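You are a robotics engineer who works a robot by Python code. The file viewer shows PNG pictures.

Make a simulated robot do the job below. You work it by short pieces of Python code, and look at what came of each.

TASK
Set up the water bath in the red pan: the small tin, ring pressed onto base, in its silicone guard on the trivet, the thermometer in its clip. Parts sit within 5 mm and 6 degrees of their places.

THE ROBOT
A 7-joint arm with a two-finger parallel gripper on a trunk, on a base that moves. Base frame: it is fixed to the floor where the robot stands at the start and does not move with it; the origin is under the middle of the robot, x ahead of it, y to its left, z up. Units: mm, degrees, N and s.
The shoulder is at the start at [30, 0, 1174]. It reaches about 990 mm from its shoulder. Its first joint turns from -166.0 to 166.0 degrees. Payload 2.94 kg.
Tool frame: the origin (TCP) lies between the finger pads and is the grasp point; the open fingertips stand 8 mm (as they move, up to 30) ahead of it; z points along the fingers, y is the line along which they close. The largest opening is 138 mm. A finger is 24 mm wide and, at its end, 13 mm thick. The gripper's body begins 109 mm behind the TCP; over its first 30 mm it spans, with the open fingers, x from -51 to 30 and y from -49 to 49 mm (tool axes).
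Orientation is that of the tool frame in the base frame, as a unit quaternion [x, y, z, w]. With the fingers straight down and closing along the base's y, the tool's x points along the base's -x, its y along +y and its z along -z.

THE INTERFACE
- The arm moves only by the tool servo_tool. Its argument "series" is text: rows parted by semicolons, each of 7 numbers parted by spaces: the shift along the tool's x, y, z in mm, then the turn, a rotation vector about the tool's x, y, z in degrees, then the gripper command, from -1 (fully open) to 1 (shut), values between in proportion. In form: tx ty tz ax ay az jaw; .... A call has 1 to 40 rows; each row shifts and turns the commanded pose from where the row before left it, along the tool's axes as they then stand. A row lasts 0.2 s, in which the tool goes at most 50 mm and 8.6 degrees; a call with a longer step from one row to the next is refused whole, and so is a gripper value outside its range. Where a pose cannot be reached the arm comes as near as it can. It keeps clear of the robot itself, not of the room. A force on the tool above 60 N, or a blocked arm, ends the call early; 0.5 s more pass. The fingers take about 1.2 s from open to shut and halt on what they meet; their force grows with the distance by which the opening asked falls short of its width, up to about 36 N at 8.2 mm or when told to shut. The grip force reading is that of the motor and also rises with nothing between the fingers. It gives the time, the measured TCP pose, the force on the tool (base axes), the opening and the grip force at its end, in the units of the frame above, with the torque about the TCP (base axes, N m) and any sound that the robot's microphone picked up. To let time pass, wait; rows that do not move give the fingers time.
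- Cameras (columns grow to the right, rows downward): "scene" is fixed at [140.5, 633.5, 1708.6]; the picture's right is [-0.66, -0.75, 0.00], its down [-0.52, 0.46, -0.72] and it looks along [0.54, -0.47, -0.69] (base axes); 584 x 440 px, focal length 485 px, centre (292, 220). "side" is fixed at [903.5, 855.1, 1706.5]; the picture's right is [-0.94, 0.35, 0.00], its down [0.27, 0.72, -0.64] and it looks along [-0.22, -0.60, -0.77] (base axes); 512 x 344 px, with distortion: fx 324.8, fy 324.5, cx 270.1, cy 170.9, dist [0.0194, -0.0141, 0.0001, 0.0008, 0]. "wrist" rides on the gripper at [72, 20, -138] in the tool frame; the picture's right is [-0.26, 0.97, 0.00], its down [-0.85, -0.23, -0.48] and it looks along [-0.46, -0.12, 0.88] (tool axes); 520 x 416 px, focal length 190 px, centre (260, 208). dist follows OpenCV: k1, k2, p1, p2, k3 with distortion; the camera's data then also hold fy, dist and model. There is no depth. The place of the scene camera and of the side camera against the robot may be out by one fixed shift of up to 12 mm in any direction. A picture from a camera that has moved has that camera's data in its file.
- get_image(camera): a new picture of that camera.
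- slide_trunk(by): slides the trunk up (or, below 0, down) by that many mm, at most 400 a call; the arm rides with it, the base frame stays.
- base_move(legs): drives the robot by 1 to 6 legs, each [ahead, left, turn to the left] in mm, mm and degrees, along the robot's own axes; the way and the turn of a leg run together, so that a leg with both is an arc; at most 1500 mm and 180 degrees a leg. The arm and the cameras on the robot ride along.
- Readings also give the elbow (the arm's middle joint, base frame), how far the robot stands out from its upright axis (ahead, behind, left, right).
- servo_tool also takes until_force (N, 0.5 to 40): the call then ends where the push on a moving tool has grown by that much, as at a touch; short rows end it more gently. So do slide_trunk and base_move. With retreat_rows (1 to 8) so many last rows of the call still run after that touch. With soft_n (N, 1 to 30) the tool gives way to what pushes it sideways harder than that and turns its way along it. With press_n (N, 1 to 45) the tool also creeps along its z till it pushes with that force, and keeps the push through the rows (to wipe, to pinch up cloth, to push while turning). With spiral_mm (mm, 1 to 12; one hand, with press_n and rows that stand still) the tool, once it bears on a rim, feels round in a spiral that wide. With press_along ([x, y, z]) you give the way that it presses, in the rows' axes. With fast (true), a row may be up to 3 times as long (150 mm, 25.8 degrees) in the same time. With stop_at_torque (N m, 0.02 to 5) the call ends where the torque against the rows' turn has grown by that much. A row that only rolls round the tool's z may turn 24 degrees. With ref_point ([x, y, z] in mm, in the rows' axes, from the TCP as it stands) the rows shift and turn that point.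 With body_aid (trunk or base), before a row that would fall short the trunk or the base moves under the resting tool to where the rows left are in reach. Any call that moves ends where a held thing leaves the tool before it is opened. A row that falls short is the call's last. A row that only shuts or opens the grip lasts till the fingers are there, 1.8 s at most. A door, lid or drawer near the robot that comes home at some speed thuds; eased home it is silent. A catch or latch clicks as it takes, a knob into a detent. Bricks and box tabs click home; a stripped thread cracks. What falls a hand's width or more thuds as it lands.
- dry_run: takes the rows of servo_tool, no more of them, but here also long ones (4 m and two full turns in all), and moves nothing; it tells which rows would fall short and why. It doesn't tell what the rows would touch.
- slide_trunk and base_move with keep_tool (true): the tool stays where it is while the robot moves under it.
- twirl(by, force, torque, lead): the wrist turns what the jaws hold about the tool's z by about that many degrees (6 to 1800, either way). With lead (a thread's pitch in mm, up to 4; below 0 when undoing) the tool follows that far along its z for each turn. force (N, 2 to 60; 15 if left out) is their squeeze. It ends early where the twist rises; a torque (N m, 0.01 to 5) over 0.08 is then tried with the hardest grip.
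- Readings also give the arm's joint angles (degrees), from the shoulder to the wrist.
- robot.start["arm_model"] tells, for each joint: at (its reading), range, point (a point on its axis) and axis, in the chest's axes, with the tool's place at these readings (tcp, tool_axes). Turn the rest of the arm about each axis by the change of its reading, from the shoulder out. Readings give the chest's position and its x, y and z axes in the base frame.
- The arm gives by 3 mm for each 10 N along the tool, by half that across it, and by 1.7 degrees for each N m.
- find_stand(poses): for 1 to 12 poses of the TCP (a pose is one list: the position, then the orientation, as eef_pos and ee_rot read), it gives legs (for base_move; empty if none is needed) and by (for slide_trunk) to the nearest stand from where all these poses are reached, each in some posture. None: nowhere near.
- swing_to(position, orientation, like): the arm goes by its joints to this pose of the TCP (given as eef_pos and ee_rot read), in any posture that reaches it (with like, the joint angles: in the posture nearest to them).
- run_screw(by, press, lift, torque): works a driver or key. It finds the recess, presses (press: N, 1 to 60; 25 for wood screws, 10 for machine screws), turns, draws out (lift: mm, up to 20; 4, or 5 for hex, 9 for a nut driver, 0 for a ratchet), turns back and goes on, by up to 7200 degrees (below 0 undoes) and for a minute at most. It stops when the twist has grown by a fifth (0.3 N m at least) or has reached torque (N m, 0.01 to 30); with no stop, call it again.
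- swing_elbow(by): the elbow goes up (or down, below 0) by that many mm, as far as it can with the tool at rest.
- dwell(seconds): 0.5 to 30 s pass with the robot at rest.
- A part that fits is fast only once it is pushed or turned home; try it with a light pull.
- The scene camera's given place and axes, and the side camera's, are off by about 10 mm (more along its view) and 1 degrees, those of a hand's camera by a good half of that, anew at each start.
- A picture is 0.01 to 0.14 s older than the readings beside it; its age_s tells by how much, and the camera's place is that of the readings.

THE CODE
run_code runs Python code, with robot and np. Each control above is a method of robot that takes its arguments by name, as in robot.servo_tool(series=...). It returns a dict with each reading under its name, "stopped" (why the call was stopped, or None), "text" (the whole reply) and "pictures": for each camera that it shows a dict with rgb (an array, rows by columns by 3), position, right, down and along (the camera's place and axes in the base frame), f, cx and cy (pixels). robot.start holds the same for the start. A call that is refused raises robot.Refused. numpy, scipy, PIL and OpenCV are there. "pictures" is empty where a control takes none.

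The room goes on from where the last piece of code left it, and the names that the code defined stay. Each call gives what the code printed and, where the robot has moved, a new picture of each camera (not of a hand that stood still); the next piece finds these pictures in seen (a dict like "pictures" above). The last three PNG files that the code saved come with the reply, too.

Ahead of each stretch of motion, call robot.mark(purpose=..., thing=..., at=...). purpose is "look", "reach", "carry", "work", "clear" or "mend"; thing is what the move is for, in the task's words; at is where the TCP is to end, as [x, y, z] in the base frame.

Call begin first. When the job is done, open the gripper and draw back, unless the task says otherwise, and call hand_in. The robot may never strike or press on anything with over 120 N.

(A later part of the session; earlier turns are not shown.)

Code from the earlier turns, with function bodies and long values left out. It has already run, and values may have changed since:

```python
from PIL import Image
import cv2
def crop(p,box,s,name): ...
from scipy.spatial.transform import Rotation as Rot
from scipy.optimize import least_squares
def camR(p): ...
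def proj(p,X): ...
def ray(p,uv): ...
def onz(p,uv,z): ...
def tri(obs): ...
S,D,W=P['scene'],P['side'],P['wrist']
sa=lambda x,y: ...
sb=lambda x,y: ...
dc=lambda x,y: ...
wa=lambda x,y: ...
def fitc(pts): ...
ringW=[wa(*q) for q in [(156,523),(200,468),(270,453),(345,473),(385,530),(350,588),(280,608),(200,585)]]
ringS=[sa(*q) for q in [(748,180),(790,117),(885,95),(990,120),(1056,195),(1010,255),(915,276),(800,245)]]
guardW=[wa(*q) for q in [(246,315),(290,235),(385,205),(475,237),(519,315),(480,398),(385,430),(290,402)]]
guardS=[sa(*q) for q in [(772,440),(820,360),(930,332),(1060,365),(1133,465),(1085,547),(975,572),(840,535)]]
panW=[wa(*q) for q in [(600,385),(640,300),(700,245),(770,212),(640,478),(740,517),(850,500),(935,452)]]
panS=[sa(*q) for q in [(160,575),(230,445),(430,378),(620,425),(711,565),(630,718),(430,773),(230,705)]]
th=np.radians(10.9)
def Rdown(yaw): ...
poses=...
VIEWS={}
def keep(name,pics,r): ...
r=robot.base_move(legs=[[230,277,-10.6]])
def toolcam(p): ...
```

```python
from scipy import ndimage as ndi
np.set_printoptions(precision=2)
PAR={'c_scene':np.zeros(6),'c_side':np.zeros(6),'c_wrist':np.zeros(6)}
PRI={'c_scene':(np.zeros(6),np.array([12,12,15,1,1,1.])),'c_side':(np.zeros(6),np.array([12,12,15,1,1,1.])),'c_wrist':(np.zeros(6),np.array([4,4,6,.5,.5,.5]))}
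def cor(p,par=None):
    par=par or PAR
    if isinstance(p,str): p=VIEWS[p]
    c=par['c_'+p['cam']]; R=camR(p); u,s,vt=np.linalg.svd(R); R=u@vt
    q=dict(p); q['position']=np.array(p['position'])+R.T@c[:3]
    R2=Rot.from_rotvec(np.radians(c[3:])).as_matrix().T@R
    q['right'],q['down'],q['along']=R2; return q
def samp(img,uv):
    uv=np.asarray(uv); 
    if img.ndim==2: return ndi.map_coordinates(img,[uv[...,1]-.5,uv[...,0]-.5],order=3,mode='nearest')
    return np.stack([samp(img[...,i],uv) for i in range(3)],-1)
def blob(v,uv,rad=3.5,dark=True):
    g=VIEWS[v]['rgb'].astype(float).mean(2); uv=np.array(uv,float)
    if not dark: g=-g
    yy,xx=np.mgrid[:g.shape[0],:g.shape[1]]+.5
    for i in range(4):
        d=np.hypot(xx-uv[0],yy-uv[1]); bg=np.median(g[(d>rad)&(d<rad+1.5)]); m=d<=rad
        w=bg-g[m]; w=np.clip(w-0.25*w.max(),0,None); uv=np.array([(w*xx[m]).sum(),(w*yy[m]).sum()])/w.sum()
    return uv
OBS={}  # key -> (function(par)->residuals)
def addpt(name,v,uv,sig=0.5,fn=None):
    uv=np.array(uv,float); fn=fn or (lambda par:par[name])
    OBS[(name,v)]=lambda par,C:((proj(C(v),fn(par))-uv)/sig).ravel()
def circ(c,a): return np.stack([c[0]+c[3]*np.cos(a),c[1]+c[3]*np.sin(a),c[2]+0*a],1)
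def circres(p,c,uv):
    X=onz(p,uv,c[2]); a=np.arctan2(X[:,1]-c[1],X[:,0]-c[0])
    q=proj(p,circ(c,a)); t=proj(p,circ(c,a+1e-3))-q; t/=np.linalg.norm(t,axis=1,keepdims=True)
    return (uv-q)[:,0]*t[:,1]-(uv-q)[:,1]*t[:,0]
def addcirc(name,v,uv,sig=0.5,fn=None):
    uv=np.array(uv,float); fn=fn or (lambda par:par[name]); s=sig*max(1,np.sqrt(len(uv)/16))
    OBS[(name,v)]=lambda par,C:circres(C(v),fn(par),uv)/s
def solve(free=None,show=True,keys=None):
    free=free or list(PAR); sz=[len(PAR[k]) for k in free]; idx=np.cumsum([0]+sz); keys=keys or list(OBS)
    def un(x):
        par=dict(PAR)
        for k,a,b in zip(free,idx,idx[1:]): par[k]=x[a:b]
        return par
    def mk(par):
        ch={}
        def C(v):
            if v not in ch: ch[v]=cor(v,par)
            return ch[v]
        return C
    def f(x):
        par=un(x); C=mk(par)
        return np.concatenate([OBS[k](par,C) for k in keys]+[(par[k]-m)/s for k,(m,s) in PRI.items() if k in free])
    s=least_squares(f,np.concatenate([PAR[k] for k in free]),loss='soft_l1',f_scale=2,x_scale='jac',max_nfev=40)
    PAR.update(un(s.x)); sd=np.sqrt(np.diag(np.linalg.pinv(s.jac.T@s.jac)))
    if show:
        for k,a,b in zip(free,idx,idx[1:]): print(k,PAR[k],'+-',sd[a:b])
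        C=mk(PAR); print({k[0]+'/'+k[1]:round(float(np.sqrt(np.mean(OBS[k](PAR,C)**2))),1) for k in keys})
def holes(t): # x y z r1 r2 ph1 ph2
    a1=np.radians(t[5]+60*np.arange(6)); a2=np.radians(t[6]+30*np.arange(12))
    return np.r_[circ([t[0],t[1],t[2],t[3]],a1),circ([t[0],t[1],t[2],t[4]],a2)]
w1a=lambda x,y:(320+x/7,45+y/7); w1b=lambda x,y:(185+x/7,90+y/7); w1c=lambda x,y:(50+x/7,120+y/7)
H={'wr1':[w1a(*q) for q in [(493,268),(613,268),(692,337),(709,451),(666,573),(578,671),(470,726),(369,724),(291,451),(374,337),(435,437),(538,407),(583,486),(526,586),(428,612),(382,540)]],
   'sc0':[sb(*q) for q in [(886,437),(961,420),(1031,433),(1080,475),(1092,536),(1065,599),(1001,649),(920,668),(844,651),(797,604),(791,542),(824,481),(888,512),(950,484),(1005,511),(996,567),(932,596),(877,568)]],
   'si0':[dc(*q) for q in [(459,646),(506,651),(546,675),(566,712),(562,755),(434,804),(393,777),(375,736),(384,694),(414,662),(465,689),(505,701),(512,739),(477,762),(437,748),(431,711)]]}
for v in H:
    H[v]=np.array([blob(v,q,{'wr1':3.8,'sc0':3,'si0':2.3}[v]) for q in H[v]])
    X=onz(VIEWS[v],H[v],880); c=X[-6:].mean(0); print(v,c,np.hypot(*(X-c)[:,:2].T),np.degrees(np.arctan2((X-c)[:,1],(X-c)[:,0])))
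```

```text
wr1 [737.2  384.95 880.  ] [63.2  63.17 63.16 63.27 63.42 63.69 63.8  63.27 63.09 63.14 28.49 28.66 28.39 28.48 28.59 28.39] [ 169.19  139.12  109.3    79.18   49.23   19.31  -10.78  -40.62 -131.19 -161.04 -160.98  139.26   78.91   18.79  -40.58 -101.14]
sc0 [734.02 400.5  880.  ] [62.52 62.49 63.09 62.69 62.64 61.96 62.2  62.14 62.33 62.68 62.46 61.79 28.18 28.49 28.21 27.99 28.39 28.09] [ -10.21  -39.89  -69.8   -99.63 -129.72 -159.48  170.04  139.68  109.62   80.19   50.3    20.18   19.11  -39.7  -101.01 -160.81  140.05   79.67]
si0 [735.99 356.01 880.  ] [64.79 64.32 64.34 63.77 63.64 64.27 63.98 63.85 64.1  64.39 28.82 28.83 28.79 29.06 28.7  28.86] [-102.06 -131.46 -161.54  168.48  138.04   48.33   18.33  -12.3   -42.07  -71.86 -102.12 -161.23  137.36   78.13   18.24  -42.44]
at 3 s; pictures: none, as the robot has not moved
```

```python
def holes(t,g): # t: x y z yaw ; g: r1 r2
    a1=np.radians(t[3]+30+60*np.arange(6)); a2=np.radians(t[3]+30*np.arange(12))
    return np.r_[circ([t[0],t[1],t[2],g[0]],a1),circ([t[0],t[1],t[2],g[1]],a2)]
PAR['triv']=np.array([737,385,880,-10.8]); PAR['hr']=np.array([28.5,63.3])
for v in H:
    X=onz(VIEWS[v],H[v],880); X=X-X[-6:].mean(0)+[737,385,880]
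    M=holes(PAR['triv'],PAR['hr']); ids=np.argmin(np.linalg.norm(X[:,None]-M[None],axis=2),1)
    addpt('holes',v,H[v],0.3,fn=lambda par,ids=ids:holes(par['triv'],par['hr'])[ids])
def track(v,c,mode,feat='g',w=3,n=120,thr=4,mask=None,arc=None,P=None,pts3=None):
    # mode: 'in' bright inside edge, 'out' bright outside edge, 'ridge', 'valley'
    p=P or cor(v); im=VIEWS[v]['rgb'].astype(float)
    g={'g':im.mean(2),'G':im[...,1],'B':im[...,2],'br':im[...,2]-im[...,0],'rb':im[...,0]-im[...,2],'R':im[...,0]}[feat]
    g=ndi.gaussian_filter(g,0.5)
    a=np.radians(np.linspace(0,360,n,endpoint=False) if arc is None else np.concatenate([np.arange(a0,a1,360/n) for a0,a1 in arc]))
    fn=pts3 or (lambda a:circ(c,a))
    q=proj(p,fn(a)); t=proj(p,fn(a+1e-3))-q; t/=np.linalg.norm(t,axis=1,keepdims=True); nn=np.c_[t[:,1],-t[:,0]]
    cc=proj(p,c[:3])[0]; nn*=np.sign(((q-cc)*nn).sum(1))[:,None]
    s=np.arange(-w-1.5,w+1.501,0.1); pr=sum(samp(g,q[:,None]+s[None,:,None]*nn[:,None]+k*t[:,None]) for k in (-1,0,1))/3
    if mode in('in','out'): sc=(np.roll(pr,7,1)-np.roll(pr,-7,1))*(1 if mode=='in' else -1)
    else: sc=(pr-.5*(np.roll(pr,15,1)+np.roll(pr,-15,1)))*(1 if mode=='ridge' else -1)
    sc=sc[:,15:-15]; s=s[15:-15]; j=sc.argmax(1); ok=(sc.max(1)>thr)&(j>0)&(j<len(s)-1)
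    e=q+s[j][:,None]*nn; ok&=(e[:,0]>3)&(e[:,1]>3)&(e[:,0]<g.shape[1]-3)&(e[:,1]<g.shape[0]-3)
    if mask is not None: ok&=mask(e)
    return e[ok]
def clean(v,e,z,tol=0.7):
    p=cor(v); ok=np.ones(len(e),bool)
    x,y,r0=fitc(onz(p,e,z)); s=least_squares(lambda c:circres(p,[c[0],c[1],z,c[2]],e),[x,y,r0],loss='cauchy',f_scale=.4)
    return e[np.abs(s.fun)<tol],np.array([s.x[0],s.x[1],z,s.x[2]])
def show(v,box,s,name,pts=(),curves=(),gain=1.0):
    im=Image.fromarray(np.clip(VIEWS[v]['rgb'].astype(float)*gain,0,255).astype(np.uint8)).crop(box); im=np.array(im.resize((int(im.width*s),int(im.height*s)),Image.BICUBIC))
    cols=[(0,255,0),(255,255,0),(255,0,255),(0,255,255),(255,80,80),(255,255,255)]
    for i,e in enumerate(pts):
        for q in np.atleast_2d(e): cv2.circle(im,(int((q[0]-box[0])*s),int((q[1]-box[1])*s)),2,cols[i%6],-1)
    for i,e in enumerate(curves):
        cv2.polylines(im,[((np.array(e)-box[:2])*s).astype(np.int32)],False,cols[i%6],1,cv2.LINE_AA)
    Image.fromarray(im).save(name)
init={('pan','wr0'):panW,('pan','sc0'):panS,('pan','wr1'):[w1b(*q) for q in [(180,530),(620,107),(1037,500),(600,945),(290,810),(900,850)]],('pan','si0'):[dc(*q) for q in [(204,400),(370,275),(544,390),(380,517)]],
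 ('guard','wr0'):guardW,('guard','sc0'):guardS,('guard','wr1'):[w1c(*q) for q in [(413,330),(620,133),(880,245),(982,460),(760,657),(520,555)]],('guard','si0'):[dc(*q) for q in [(303,190),(400,124),(503,185),(405,249)]],
 ('ring','wr0'):ringW,('ring','sc0'):ringS,('ring','wr1'):[w1c(*q) for q in [(500,980),(438,850),(490,750),(600,722),(715,740),(905,950)]],('ring','si0'):[dc(*q) for q in [(117,115),(210,59),(302,110),(210,169)]]}
PAR['pan']=np.array([730,131,932,127.]);PAR['guard']=np.array([630,-120,920,86.]);PAR['ring']=np.array([775,-240,940,80.])
EP={}
for (n,v),q in init.items():
    z=PAR[n][2]; x,y,r0=fitc(onz(cor(v),q,z)); c=np.array([x,y,z,r0])
    arc=None
    if (n,v)==('pan','wr0'): arc=[(-200,20)]
    if (n,v)==('ring','wr1'): arc=[(150,310)]
    for it in range(2):
        e=track(v,c,'in' if n=='pan' else 'ridge','G' if n!='ring' else 'g',w=2 if it==0 else 1.2,thr=12 if n=='pan' else 3,arc=arc); e,c=clean(v,e,z)
    EP[n,v]=e; addcirc(n,v,e,0.3 if n=='pan' else 0.7); print(n,v,len(e),c)
pts={'clip':{'wr1':w1b(684,902),'sc0':sa(319,410),'si0':dc(226,401)},
 'ph1':{'wr1':w1b(92,603),'wr0':wa(555,345),'sc0':sa(750,488),'si0':dc(399,259)},
 'ph2':{'wr1':w1b(168,786),'wr0':wa(553,424),'sc0':sa(676,414),'si0':dc(319,264)},
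 'ph3':{'wr1':w1b(1117,333),'sc0':sa(164,752),'si0':dc(443,556)},
 'tc':{'wr1':w1c(55,238),'wr0':wa(48,163),'sc0':(479,219),'si0':dc(486,86)},
 'hR1':{'wr1':w1a(283,555),'sc0':sb(1149,366),'si0':dc(482,539)},
 'hR2':{'wr1':w1a(283,706),'sc0':sb(1110,305),'si0':dc(422,543)},
 'hL1':{'wr1':w1a(1110,332),'sc0':sb(700,562),'si0':dc(527,787)},
 'hL2':{'wr1':w1a(1068,506),'sc0':sb(670,495),'si0':dc(460,796)},
 'bL1':{'wr1':w1a(838,347),'wr0':wa(1334,231)},'bL2':{'wr1':w1a(815,497),'wr0':wa(1309,284)},
 'bR1':{'wr1':w1a(168,534),'sc0':sb(1156,462),'si0':dc(479,606)},'bR2':{'wr1':w1a(182,670),'sc0':sb(1114,402),'si0':dc(426,611)}}
for n,o in pts.items():
    PAR[n]=tri([(cor(v),q) for v,q in o.items()])[0]
    for v,q in o.items(): addpt(n,v,q,0.8)
solve()
show('wr1',(90,50,520,280),3.3,'a.png',[EP[n,'wr1'] for n in ('pan','guard','ring')]+[H['wr1']])
show('sc0',(200,120,460,310),5,'b.png',[EP[n,'sc0'] for n in ('pan','guard','ring')])
```

```text
pan wr0 65 [730.65 130.16 932.   129.14]
pan sc0 117 [727.57 135.5  932.   124.79]
pan wr1 115 [723.59 120.48 932.   127.13]
pan si0 116 [715.21  81.58 932.   128.52]
guard wr0 113 [ 627.29 -120.7   920.     86.36]
guard sc0 106 [ 631.54 -109.89  920.     85.2 ]
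guard wr1 107 [ 622.75 -127.04  920.     86.73]
guard si0 92 [ 608.96 -171.13  920.     89.87]
ring wr0 103 [ 774.13 -246.79  940.     84.11]
ring sc0 101 [ 775.79 -233.34  940.     82.42]
ring wr1 37 [ 762.87 -255.35  940.     82.39]
ring si0 109 [ 750.1  -305.23  940.     86.57]
c_scene [ 6.75 -8.5   4.31 -0.11  0.54  1.18] +- [5.34 4.84 6.25 0.16 0.18 0.14]
c_side [ 6.47  0.78  0.37 -1.04  0.22 -0.58] +- [5.79 5.14 6.03 0.2  0.22 0.18]
c_wrist [ 0.56 -0.56  0.22  0.45 -0.14  0.32] +- [3.4  3.55 5.   0.13 0.13 0.13]
triv [733.74 383.53 885.29 -11.35] +- [3.93 4.08 4.86 0.17]
hr [28.14 62.44] +- [0.19 0.23]
pan [717.11 122.89 941.02 123.59] +- [3.48 3.51 4.83 0.33]
guard [ 617.46 -118.9   926.62   84.56] +- [3.28 3.21 4.94 0.35]
ring [ 754.35 -239.88  949.7    81.14] +- [2.97 2.99 5.05 0.45]
clip [822.41 102.12 947.81] +- [3.89 3.79 5.77]
ph1 [655.35 -17.39 935.69] +- [3.58 3.59 5.41]
ph2 [716.31 -30.4  936.01] +- [3.57 3.57 5.39]
ph3 [716.33 277.01 932.64] +- [3.96 3.96 5.35]
tc [ 478.01 -299.6   874.59] +- [3.47 4.22 5.78]
hR1 [696.27 297.28 961.5 ] +- [3.97 3.99 5.18]
hR2 [732.68 289.25 962.05] +- [3.94 3.95 5.22]
hL1 [733.37 477.66 961.27] +- [4.2  4.36 4.99]
hL2 [770.03 470.43 960.73] +- [4.17 4.33 5.02]
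bL1 [731.31 472.52 893.95] +- [4.8  6.05 6.85]
bL2 [766.52 461.66 898.93] +- [5.02 6.05 6.95]
bR1 [698.28 297.61 892.77] +- [4.03 4.07 5.44]
bR2 [735.94 291.36 894.4 ] +- [4.   4.03 5.39]
{'holes/wr1': 0.2, 'holes/sc0': 0.4, 'holes/si0': 0.2, 'pan/wr0': 0.3, 'pan/sc0': 0.2, 'pan/wr1': 0.1, 'pan/si0': 0.2, 'guard/wr0': 0.2, 'guard/sc0': 0.2, 'guard/wr1': 0.2, 'guard/si0': 0.2, 'ring/wr0': 0.2, 'ring/sc0': 0.2, 'ring/wr1': 0.3, 'ring/si0': 0.2, 'clip/wr1': 0.2, 'clip/sc0': 0.7, 'clip/si0': 0.7, 'ph1/wr1': 0.2, 'ph1/wr0': 0.4, 'ph1/sc0': 0.9, 'ph1/si0': 0.6, 'ph2/wr1': 0.1, 'ph2/wr0': 0.1, 'ph2/sc0': 0.2, 'ph2/si0': 0.3, 'ph3/wr1': 0.3, 'ph3/sc0': 0.6, 'ph3/si0': 0.7, 'tc/wr1': 0.8, 'tc/wr0': 0.9, 'tc/sc0': 0.4, 'tc/si0': 0.5, 'hR1/wr1': 0.7, 'hR1/sc0': 0.7, 'hR1/si0': 0.2, 'hR2/wr1': 0.4, 'hR2/sc0': 0.7, 'hR2/si0': 0.6, 'hL1/wr1': 0.4, 'hL1/sc0': 0.4, 'hL1/si0': 0.2, 'hL2/wr1': 0.4, 'hL2/sc0': 0.7, 'hL2/si0': 0.4, 'bL1/wr1': 0.2, 'bL1/wr0': 0.2, 'bL2/wr1': 0.1, 'bL2/wr0': 0.1, 'bR1/wr1': 0.8, 'bR1/sc0': 0.8, 'bR1/si0': 0.5, 'bR2/wr1': 0.5, 'bR2/sc0': 0.6, 'bR2/si0': 0.5}
at 3 s; pictures: a.png, b.png
```

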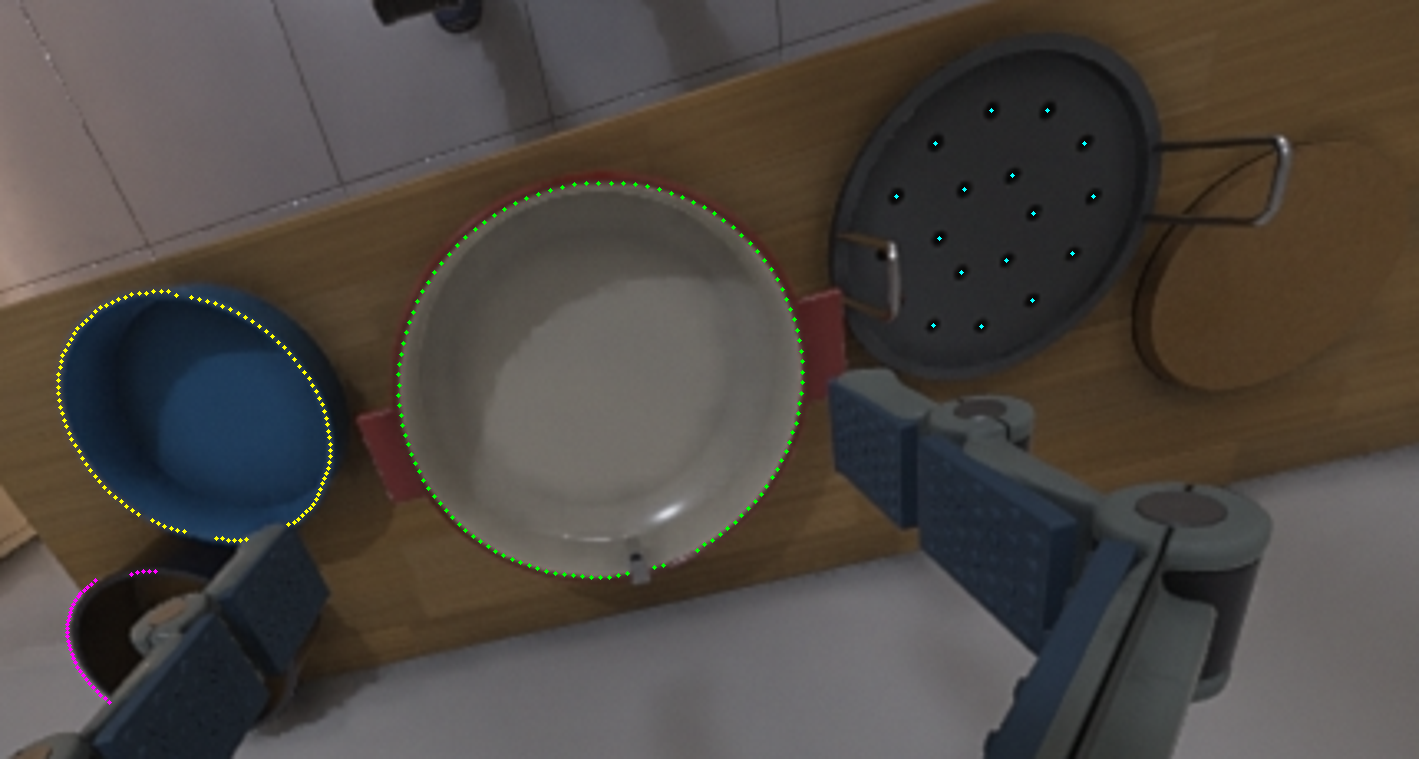

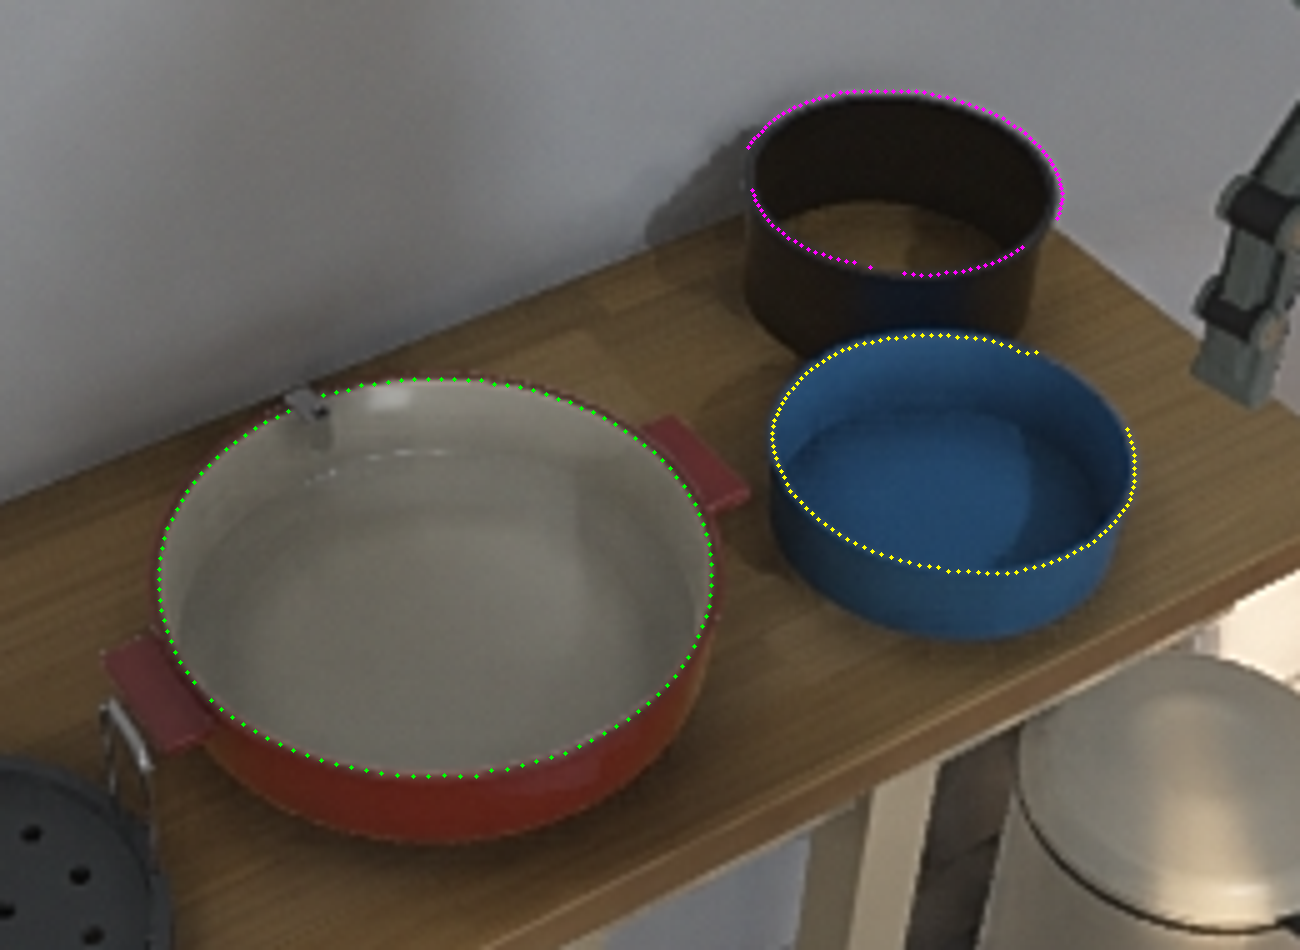

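```python
def toolpose(v):
    p=VIEWS['wr'+v[2:]]; return p['tp'],Rot.from_quat(p['tq']).as_matrix()
def t2w(v,X):
    t,R=toolpose(v); return t+np.array(X,float)@R.T
def pad(s,g=69,z=8,w=12,L=35): return [[w,s*g,z-L],[w,s*g,z],[-w,s*g,z],[-w,s*g,z-L]]
def tipbox(s,g=69,z=8,w=12): return [[w,s*g,z],[-w,s*g,z],[-w,s*(g+13),z],[w,s*(g+13),z],[w,s*g,z]]
def cur(v,**k): return [proj(cor(v),t2w(v,f(s,**k))) for s in (1,-1) for f in (pad,tipbox)]
show('wr1',(325,150,425,240),9,'a.png',curves=cur('wr1'),gain=1.8)
show('wr1',(110,195,210,285),9,'b.png',curves=cur('wr1'),gain=1.8)
Image.fromarray(np.hstack([np.array(Image.open('b.png')),np.array(Image.open('a.png'))])).save('a.png')
show('sc0',(425,60,565,210),7,'b.png',curves=cur('sc0'),gain=1.3)
show('si1',(225,0,305,100),10,'c.png',curves=cur('si1'),gain=1.5)
```

```text
at 3 s; pictures: a.png, b.png, c.png
```

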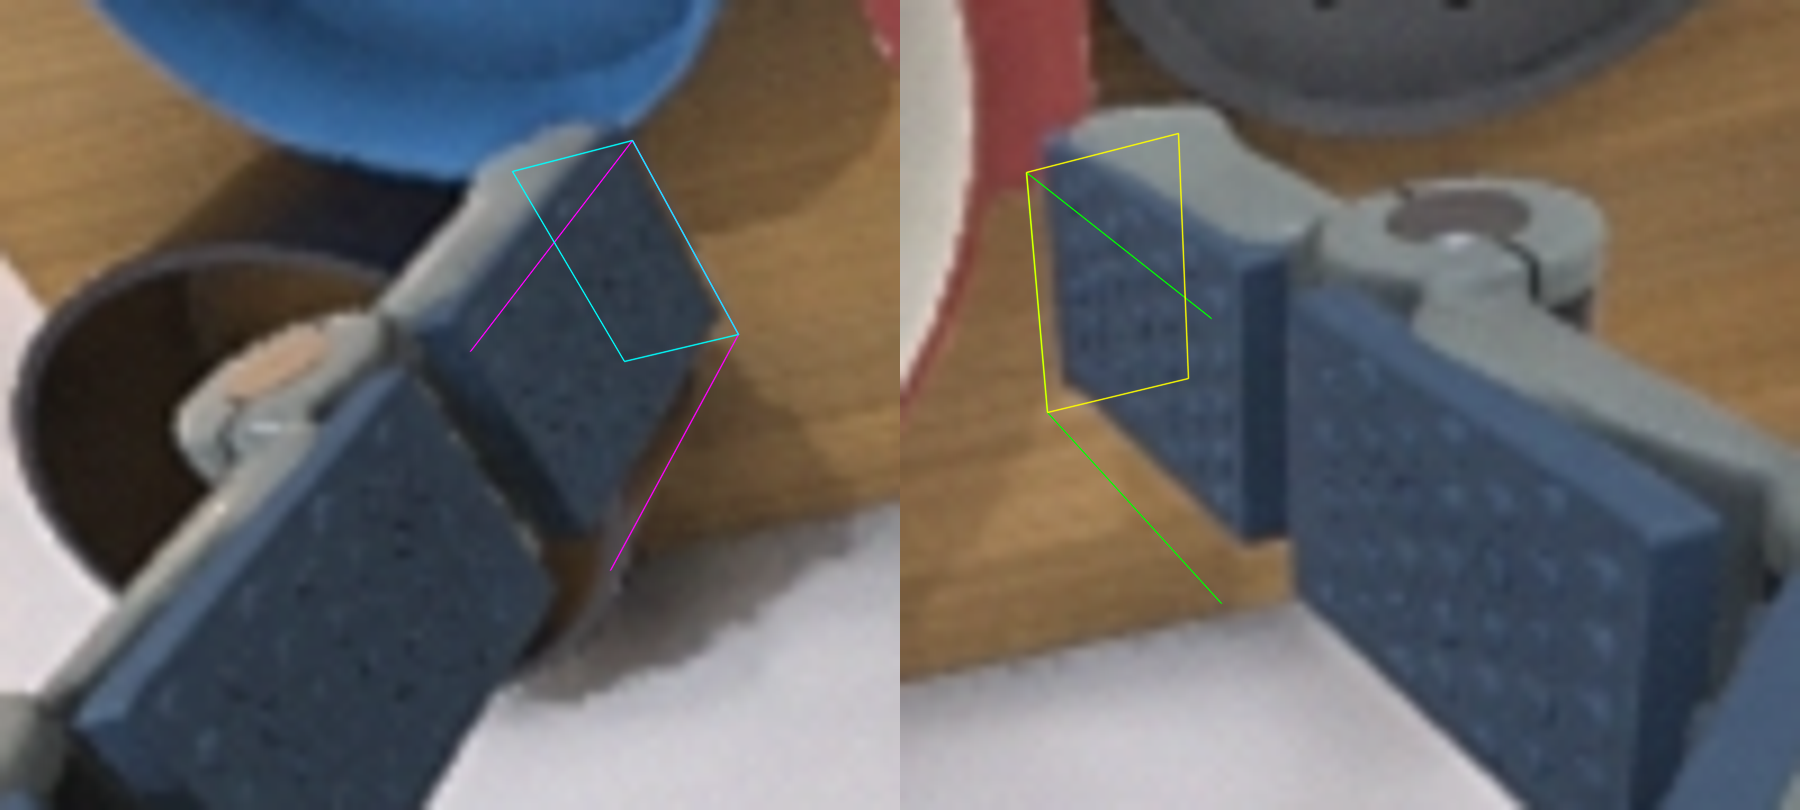

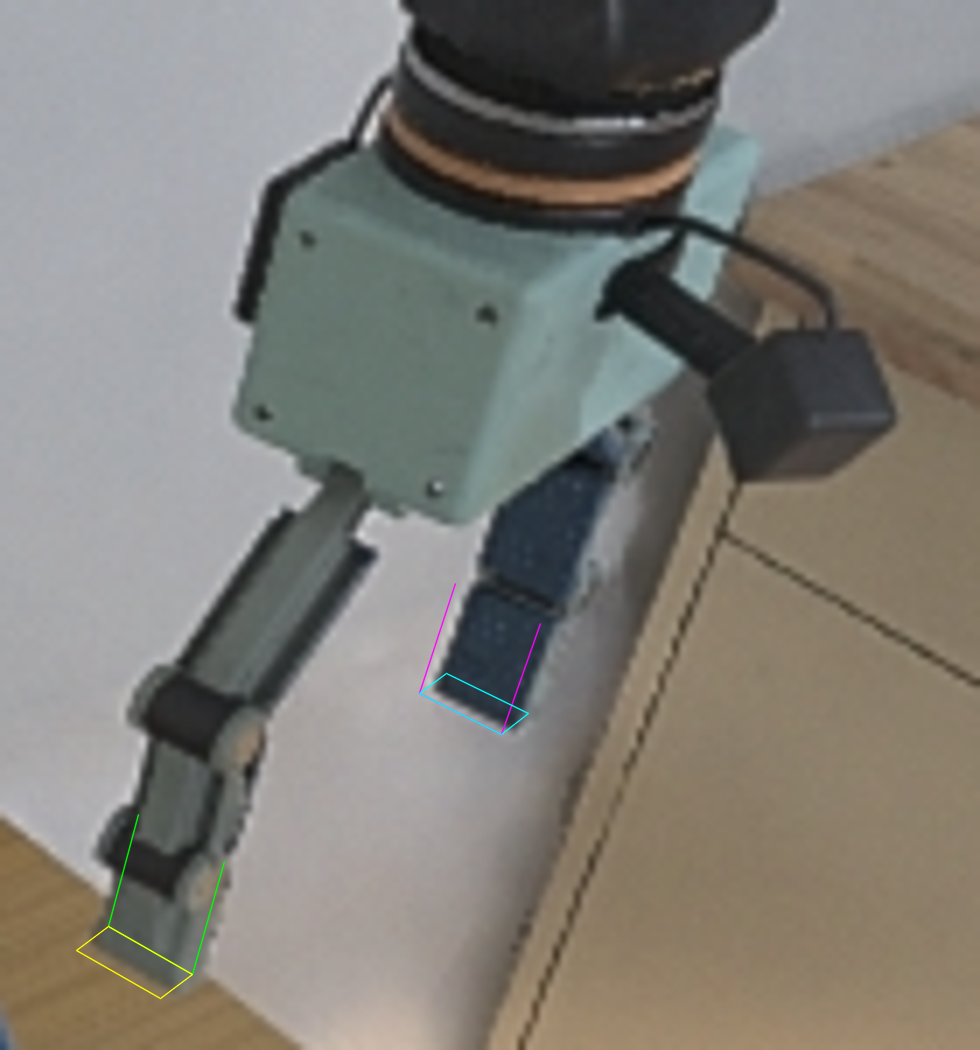

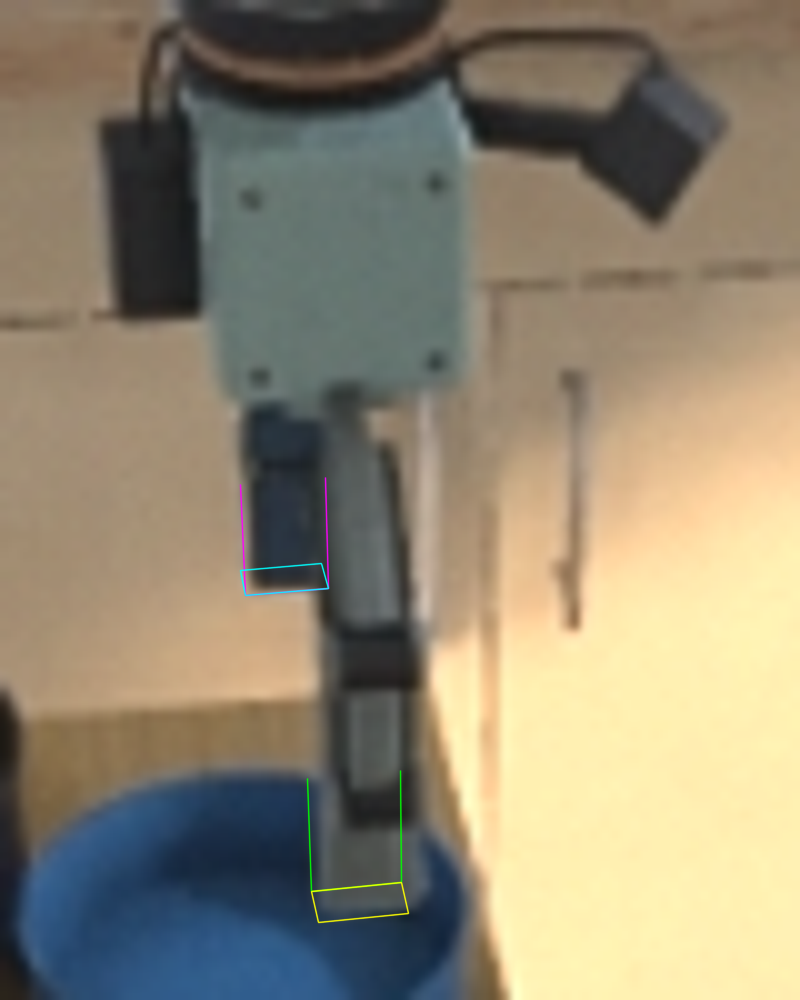

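```python
def camconst():
    L=[toolcam(p) for k,p in VIEWS.items() if p['cam']=='wrist']
    t=np.mean([l[0] for l in L],0); u,s,vt=np.linalg.svd(np.mean([l[1] for l in L],0)); return t,u@vt
CT,CR=camconst()
def toolpose(v):
    p=VIEWS['wr'+v[2:]]; u,s,vt=np.linalg.svd(camR(p)); R=(u@vt).T@CR; return np.array(p['position'])-R@CT,R
PAR['tip']=np.array([12.,69,8]); PRI['tip']=(np.array([11.8,69,8]),np.array([.5,.4,.6]))
sg=np.array([[1,1,1],[-1,1,1],[1,-1,1],[-1,-1,1]])
addpt('tips','wr1',[(340.9,166.7),(343.1,192.3),(179.1,209.2),(189.8,229.7)],0.6,fn=lambda par:t2w('wr1',sg*par['tip']))
addpt('tips','sc0',[(425+512/7,60+729/7),(425+433/7,60+688/7)],0.7,fn=lambda par:t2w('sc0',sg[2:]*par['tip']))
solve()
LAST=r; NV=[1]
def pose(): return np.array(LAST['eef_pos'],float),Rot.from_quat(LAST['ee_rot'])
CMD={'p':toolpose('wr1')[0],'R':Rot.from_matrix(toolpose('wr1')[1]),'j':-1.0}
jaw=lambda g:1-g/69.
def plan(pts,R1=None,j=None,v=44,rad=60,rot=(0,1),jr=(0,.7),wmax=8.2,ramp=2.0):
    p0,R0,j0=CMD['p'],CMD['R'],CMD['j']; R1=R0 if R1 is None else R1; j=j0 if j is None else j
    Q=[p0]+[np.array(q,float) for q in pts]; C=[Q[0]]
    for a,b,c in zip(Q,Q[1:],Q[2:]):
        la,lc=np.linalg.norm(b-a),np.linalg.norm(c-b); A=b+(a-b)/la*min(rad,la*.5); B=b+(c-b)/lc*min(rad,lc*.5)
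        C+=[(1-t)**2*A+2*t*(1-t)*b+t*t*B for t in np.linspace(0,1,15)]
    C=np.array(C+[Q[-1]]); s=np.r_[0,np.cumsum(np.linalg.norm(np.diff(C,axis=0),axis=1)+1e-9)]
    dv=(R0.inv()*R1).as_rotvec(); ang=np.degrees(np.linalg.norm(dv))
    for n in range(1,200):
        k=np.arange(n)+.5; w=np.minimum(1,np.minimum(k+.25,n-k+.25)/(ramp+.5)); f=np.cumsum(w)/w.sum()
        g=np.clip((f-rot[0])/(rot[1]-rot[0]),0,1)
        if w.max()/w.sum()*s[-1]<=v and np.diff(np.r_[0,g]).max()*ang<=wmax: break
    h=np.clip((f-jr[0])/(jr[1]-jr[0]),0,1)
    return [(np.array([np.interp(ff*s[-1],s,C[:,i]) for i in range(3)]),R0*Rot.from_rotvec(dv*gg),j0+(j-j0)*hh) for ff,gg,hh in zip(f,g,h)]
def series(T):
    p,R=CMD['p'],CMD['R']; rows=[]
    for q,Rq,j in T:
        d=R.inv().apply(q-p); a=np.degrees((R.inv()*Rq).as_rotvec()); rows.append(' '.join('%.3f'%x for x in [*d,*a,j])); p,R=q,Rq
    return '; '.join(rows)
def go(T,quiet=False,**kw):
    global LAST
    LAST=r=robot.servo_tool(series=series(T),**kw); NV[0]+=1; pics=dict(r['pictures'])
    for c in ('wrist','scene','side'):
        if c not in pics: pics[c]=robot.get_image(camera=c)['pictures'][c]
    keep(str(NV[0]),pics,r); tp,R=toolpose('wr%d'%NV[0])
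    print('view',NV[0],'aim',T[-1][0],'cam-tcp',tp,'rot err',np.degrees((Rot.from_matrix(R)*T[-1][1].inv()).as_rotvec()))
    print('\n'.join(l for l in r['text'].split('\n') if not l.startswith(('stands','chest ax','trunk tr'))))
    if r['stopped']: CMD.update(p=tp,R=Rot.from_matrix(R),j=T[-1][2])
    else: CMD.update(p=T[-1][0],R=T[-1][1],j=T[-1][2])
    return r
def still(j=None,n=1): return [(CMD['p'],CMD['R'],CMD['j'] if j is None else j)]*n
hL=(PAR['hL1']+PAR['hL2'])/2; ty=PAR['triv'][3]; tv=np.array([np.cos(np.radians(ty)),np.sin(np.radians(ty)),0])
pre=hL-10*tv+[0,0,70]
T=plan([pre+[-5,-30,50],pre],Rdown(ty),jaw(36)); print(hL,pre,len(T))
print(robot.dry_run(series=series(T))['text'])
```

```text
c_scene [ 5.35 -7.83  9.78 -0.04  0.57  1.28] +- [2.99 2.56 1.81 0.15 0.16 0.08]
c_side [ 2.83  0.95  3.68 -1.07  0.24 -0.54] +- [3.84 3.61 3.05 0.2  0.21 0.15]
c_wrist [ 0.67  1.46  3.73  0.49 -0.14  0.39] +- [0.48 0.51 1.12 0.11 0.12 0.07]
triv [736.75 381.95 884.08 -11.43] +- [0.73 0.99 1.41 0.13]
hr [28.08 62.32] +- [0.17 0.17]
pan [719.9  121.76 939.38 123.38] +- [0.6  0.7  1.2  0.18]
guard [ 620.16 -119.57  924.77   84.43] +- [0.73 0.85 1.37 0.29]
ring [ 756.71 -240.53  947.79   80.99] +- [0.95 1.21 1.58 0.42]
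clip [824.96 100.87 946.25] +- [2.12 1.84 3.34]
ph1 [658.11 -18.25 933.94] +- [1.41 1.56 2.64]
ph2 [718.95 -31.31 934.26] +- [1.62 1.67 2.6 ]
ph3 [719.28 275.62 931.14] +- [1.43 1.31 2.63]
tc [ 480.73 -299.8   872.7 ] +- [1.35 2.98 3.17]
hR1 [699.28 295.87 959.91] +- [1.33 1.26 2.31]
hR2 [735.62 287.8  960.49] +- [1.42 1.27 2.4 ]
hL1 [736.46 475.86 959.94] +- [1.27 1.4  1.91]
hL2 [773.04 468.58 959.41] +- [1.35 1.42 1.98]
bL1 [734.46 470.87 892.67] +- [2.7  4.41 5.08]
bL2 [769.6  459.99 897.61] +- [3.16 4.45 5.2 ]
bR1 [701.29 296.23 891.41] +- [1.48 1.43 2.8 ]
bR2 [738.86 289.94 893.06] +- [1.53 1.43 2.7 ]
tip [11.26 69.02  7.98] +- [0.25 0.38 0.6 ]
{'holes/wr1': 0.2, 'holes/sc0': 0.4, 'holes/si0': 0.2, 'pan/wr0': 0.3, 'pan/sc0': 0.2, 'pan/wr1': 0.1, 'pan/si0': 0.2, 'guard/wr0': 0.2, 'guard/sc0': 0.2, 'guard/wr1': 0.2, 'guard/si0': 0.2, 'ring/wr0': 0.2, 'ring/sc0': 0.2, 'ring/wr1': 0.3, 'ring/si0': 0.2, 'clip/wr1': 0.2, 'clip/sc0': 0.7, 'clip/si0': 0.7, 'ph1/wr1': 0.1, 'ph1/wr0': 0.3, 'ph1/sc0': 0.8, 'ph1/si0': 0.6, 'ph2/wr1': 0.1, 'ph2/wr0': 0.1, 'ph2/sc0': 0.2, 'ph2/si0': 0.3, 'ph3/wr1': 0.3, 'ph3/sc0': 0.6, 'ph3/si0': 0.7, 'tc/wr1': 0.8, 'tc/wr0': 0.9, 'tc/sc0': 0.3, 'tc/si0': 0.5, 'hR1/wr1': 0.7, 'hR1/sc0': 0.8, 'hR1/si0': 0.2, 'hR2/wr1': 0.4, 'hR2/sc0': 0.7, 'hR2/si0': 0.6, 'hL1/wr1': 0.4, 'hL1/sc0': 0.4, 'hL1/si0': 0.2, 'hL2/wr1': 0.4, 'hL2/sc0': 0.7, 'hL2/si0': 0.4, 'bL1/wr1': 0.1, 'bL1/wr0': 0.2, 'bL2/wr1': 0.1, 'bL2/wr0': 0.1, 'bR1/wr1': 0.8, 'bR1/sc0': 0.8, 'bR1/si0': 0.5, 'bR2/wr1': 0.5, 'bR2/sc0': 0.6, 'bR2/si0': 0.5, 'tips/wr1': 0.3, 'tips/sc0': 0.4}
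[754.75 472.22 959.68] [ 744.95  474.2  1029.68] 12
every row is in reach
at 3 s; pictures: scene, wrist, side
```

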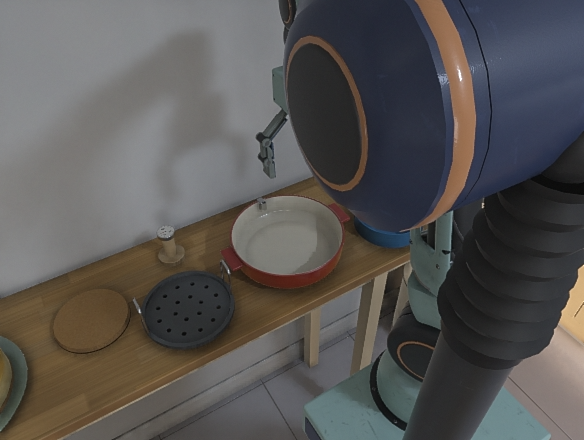

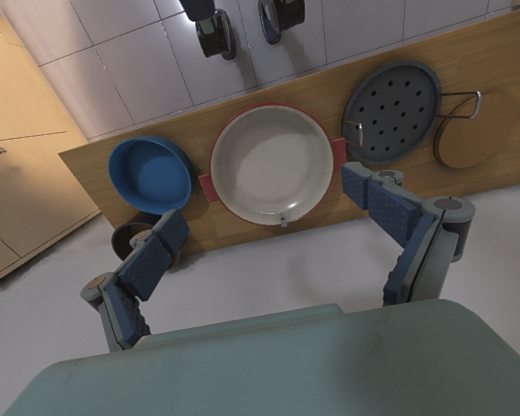

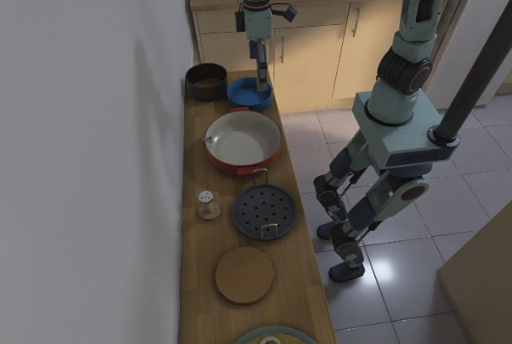

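```python
robot.mark(purpose='reach',thing='trivet',at=[745,474,966])
r=go(T)
print(toolcam(VIEWS['wr2']))
show('wr2',(0,0,520,416),2.6,'a.png',[proj(cor('wr2'),holes(PAR['triv'],PAR['hr'])),proj(cor('wr2'),[PAR[k] for k in ('hL1','hL2','hR1','hR2','clip')])],gain=1.5)
```

```text
view 2 aim [ 744.95  474.2  1029.68] cam-tcp [ 746.72  475.64 1025.91] rot err [-0.07 -0.24  0.04]
t: 6.0
eef_pos: [747.6, 474.8, 1028.5]
ee_rot: [0.099, 0.995, 0.0, 0.003]
ft_force: [0.0, 0.1, 0.0]
ft_torque: [0.02, 0.0, -0.02]
finger_gap: 36.0
finger_force: 0.1
joint angles: [-50.1, 30.7, -17.9, 94.9, 10.8, 55.8, 29.3]
elbow: [455.3, 376.6, 1469.4]
joints allow a turn about the tool's z of: [180.0, -250.0]
robot x, y, heading: [254.9, 252.4, -10.8]
chest position: [253.0, 253.8, 1174.3]
(array([  71.38,   20.25, -136.62]), array([[-0.26,  0.96, -0.  ],
       [-0.85, -0.23, -0.48],
       [-0.46, -0.13,  0.88]]))
at 6 s; pictures: scene, wrist, side, a.png
```

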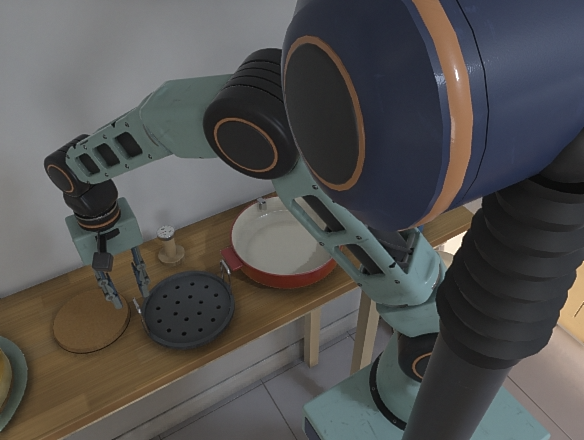

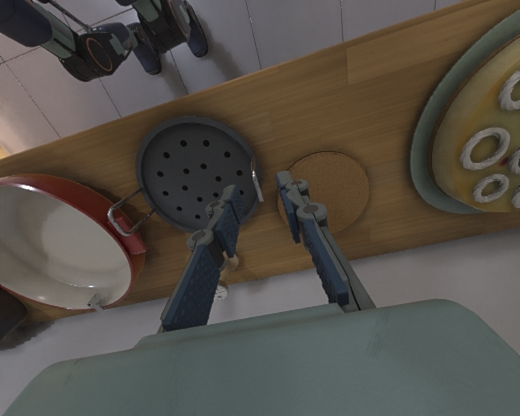

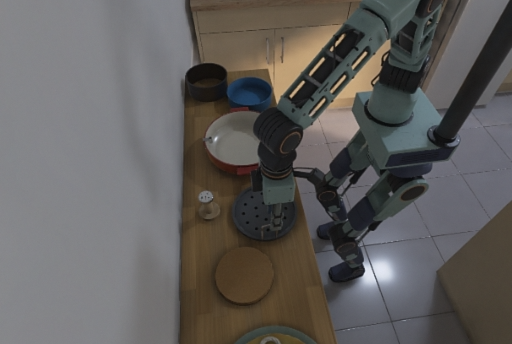

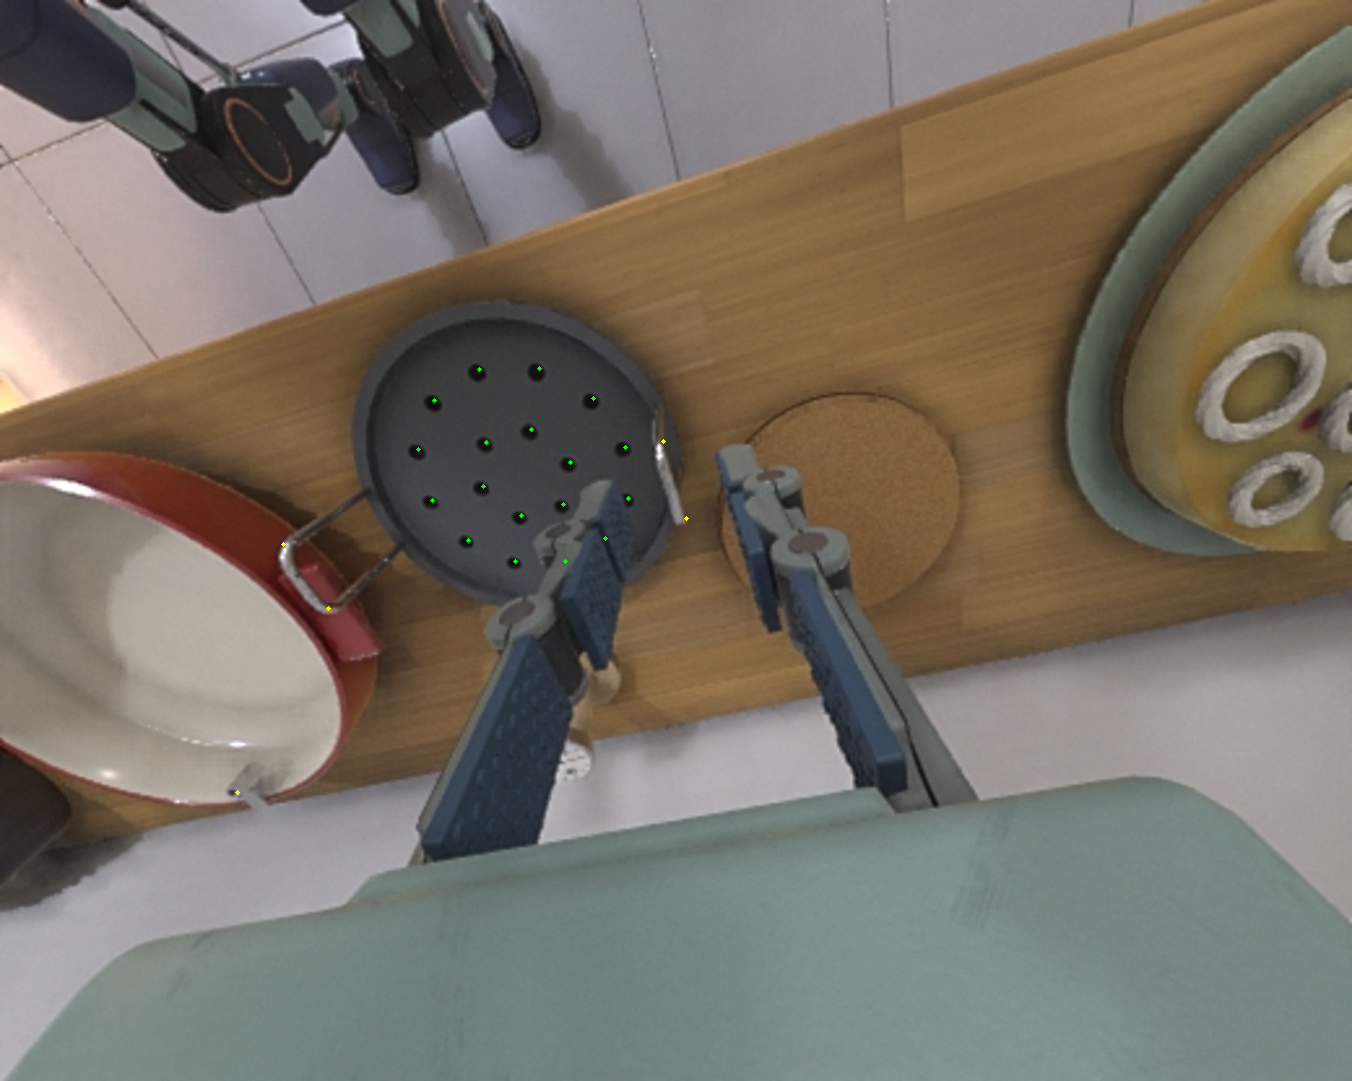

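```python
CT=np.array([71.8,19.7,-137.9]); CR=camconst()[1]
def addholes(v,name,ids=None,rad=4.5,fn=None):
    fn=fn or (lambda par:holes(par[name],par['hr']))
    q=proj(cor(v),fn(PAR)); g=VIEWS[v]['rgb'].astype(float).mean(2); out=[];I=[]
    for i in (ids if ids is not None else range(18)):
        b=blob(v,q[i],rad); a=np.linspace(0,6.28,12); ringv=samp(g,b+(rad+.7)*np.c_[np.cos(a),np.sin(a)]); c=samp(g,b[None])[0]
        if np.linalg.norm(b-q[i])<2.5 and ringv.std()<3.5 and c<ringv.mean()*.65: out.append(b);I.append(i)
    addpt('holes',v,out,0.3,fn=lambda par:fn(par)[I]); print(v,'holes',I); return np.array(out)
h2=addholes('wr2','triv')
def addrim(n,v,mode,feat,thr,sig,arc=None,w=2.5,mask=None):
    c=PAR[n].copy()
    for it in range(2):
        e=track(v,c,mode,feat,w=w if it==0 else 1.3,thr=thr,arc=arc,mask=mask); e,c=clean(v,e,c[2])
    EP[n,v]=e; addcirc(n,v,e,sig); print(n,v,len(e),c); return e
addrim('pan','wr2','in','G',12,.3)
solve(show=False)
print(tri([(cor('sc0'),sb(458,597)),(cor('si0'),dc(381,1012))]), tri([(cor('sc0'),sb(829,158)),(cor('si0'),dc(204,659))]))
show('wr2',(195,135,385,255),7,'a.png',curves=cur('wr2',g=18,z=29),gain=1.6)
show('wr2',(60,230,260,330),7,'b.png',gain=1.6)
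show('sc2',(60,220,200,360),8,'c.png',curves=cur('sc2',g=18,z=29),gain=1.6)
for k in ('c_wrist','triv','pan','guard','ring','hL1','hL2'): print(k,PAR[k])
print(toolpose('wr2')[0],toolpose('wr1')[0])
```

```text
wr2 holes [0, 1, 2, 3, 4, 5, 8, 9, 10, 11, 12, 13, 14, 15, 16, 17]
pan wr2 66 [720.65 119.94 939.38 122.95]
(array([850.55, 539.48, 884.11]), [array([-0.1,  0.2]), array([-0.1, -0.2])]) (array([891.12, 322.81, 959.09]), [array([ 0.1, -0.2]), array([0.1, 0.2])])
c_wrist [ 1.2   2.7   3.64  0.31 -0.24  0.45]
triv [738.85 379.71 886.4  -11.51]
pan [721.33 120.46 941.8  123.03]
guard [ 621.69 -120.2   926.92   84.3 ]
ring [ 757.7  -241.2   950.29   80.88]
hL1 [738.51 473.35 961.84]
hL2 [774.93 466.04 961.39]
[ 747.96  475.19 1027.15] [ 664.73  121.27 1178.73]
at 6 s; pictures: a.png, b.png, c.png
```

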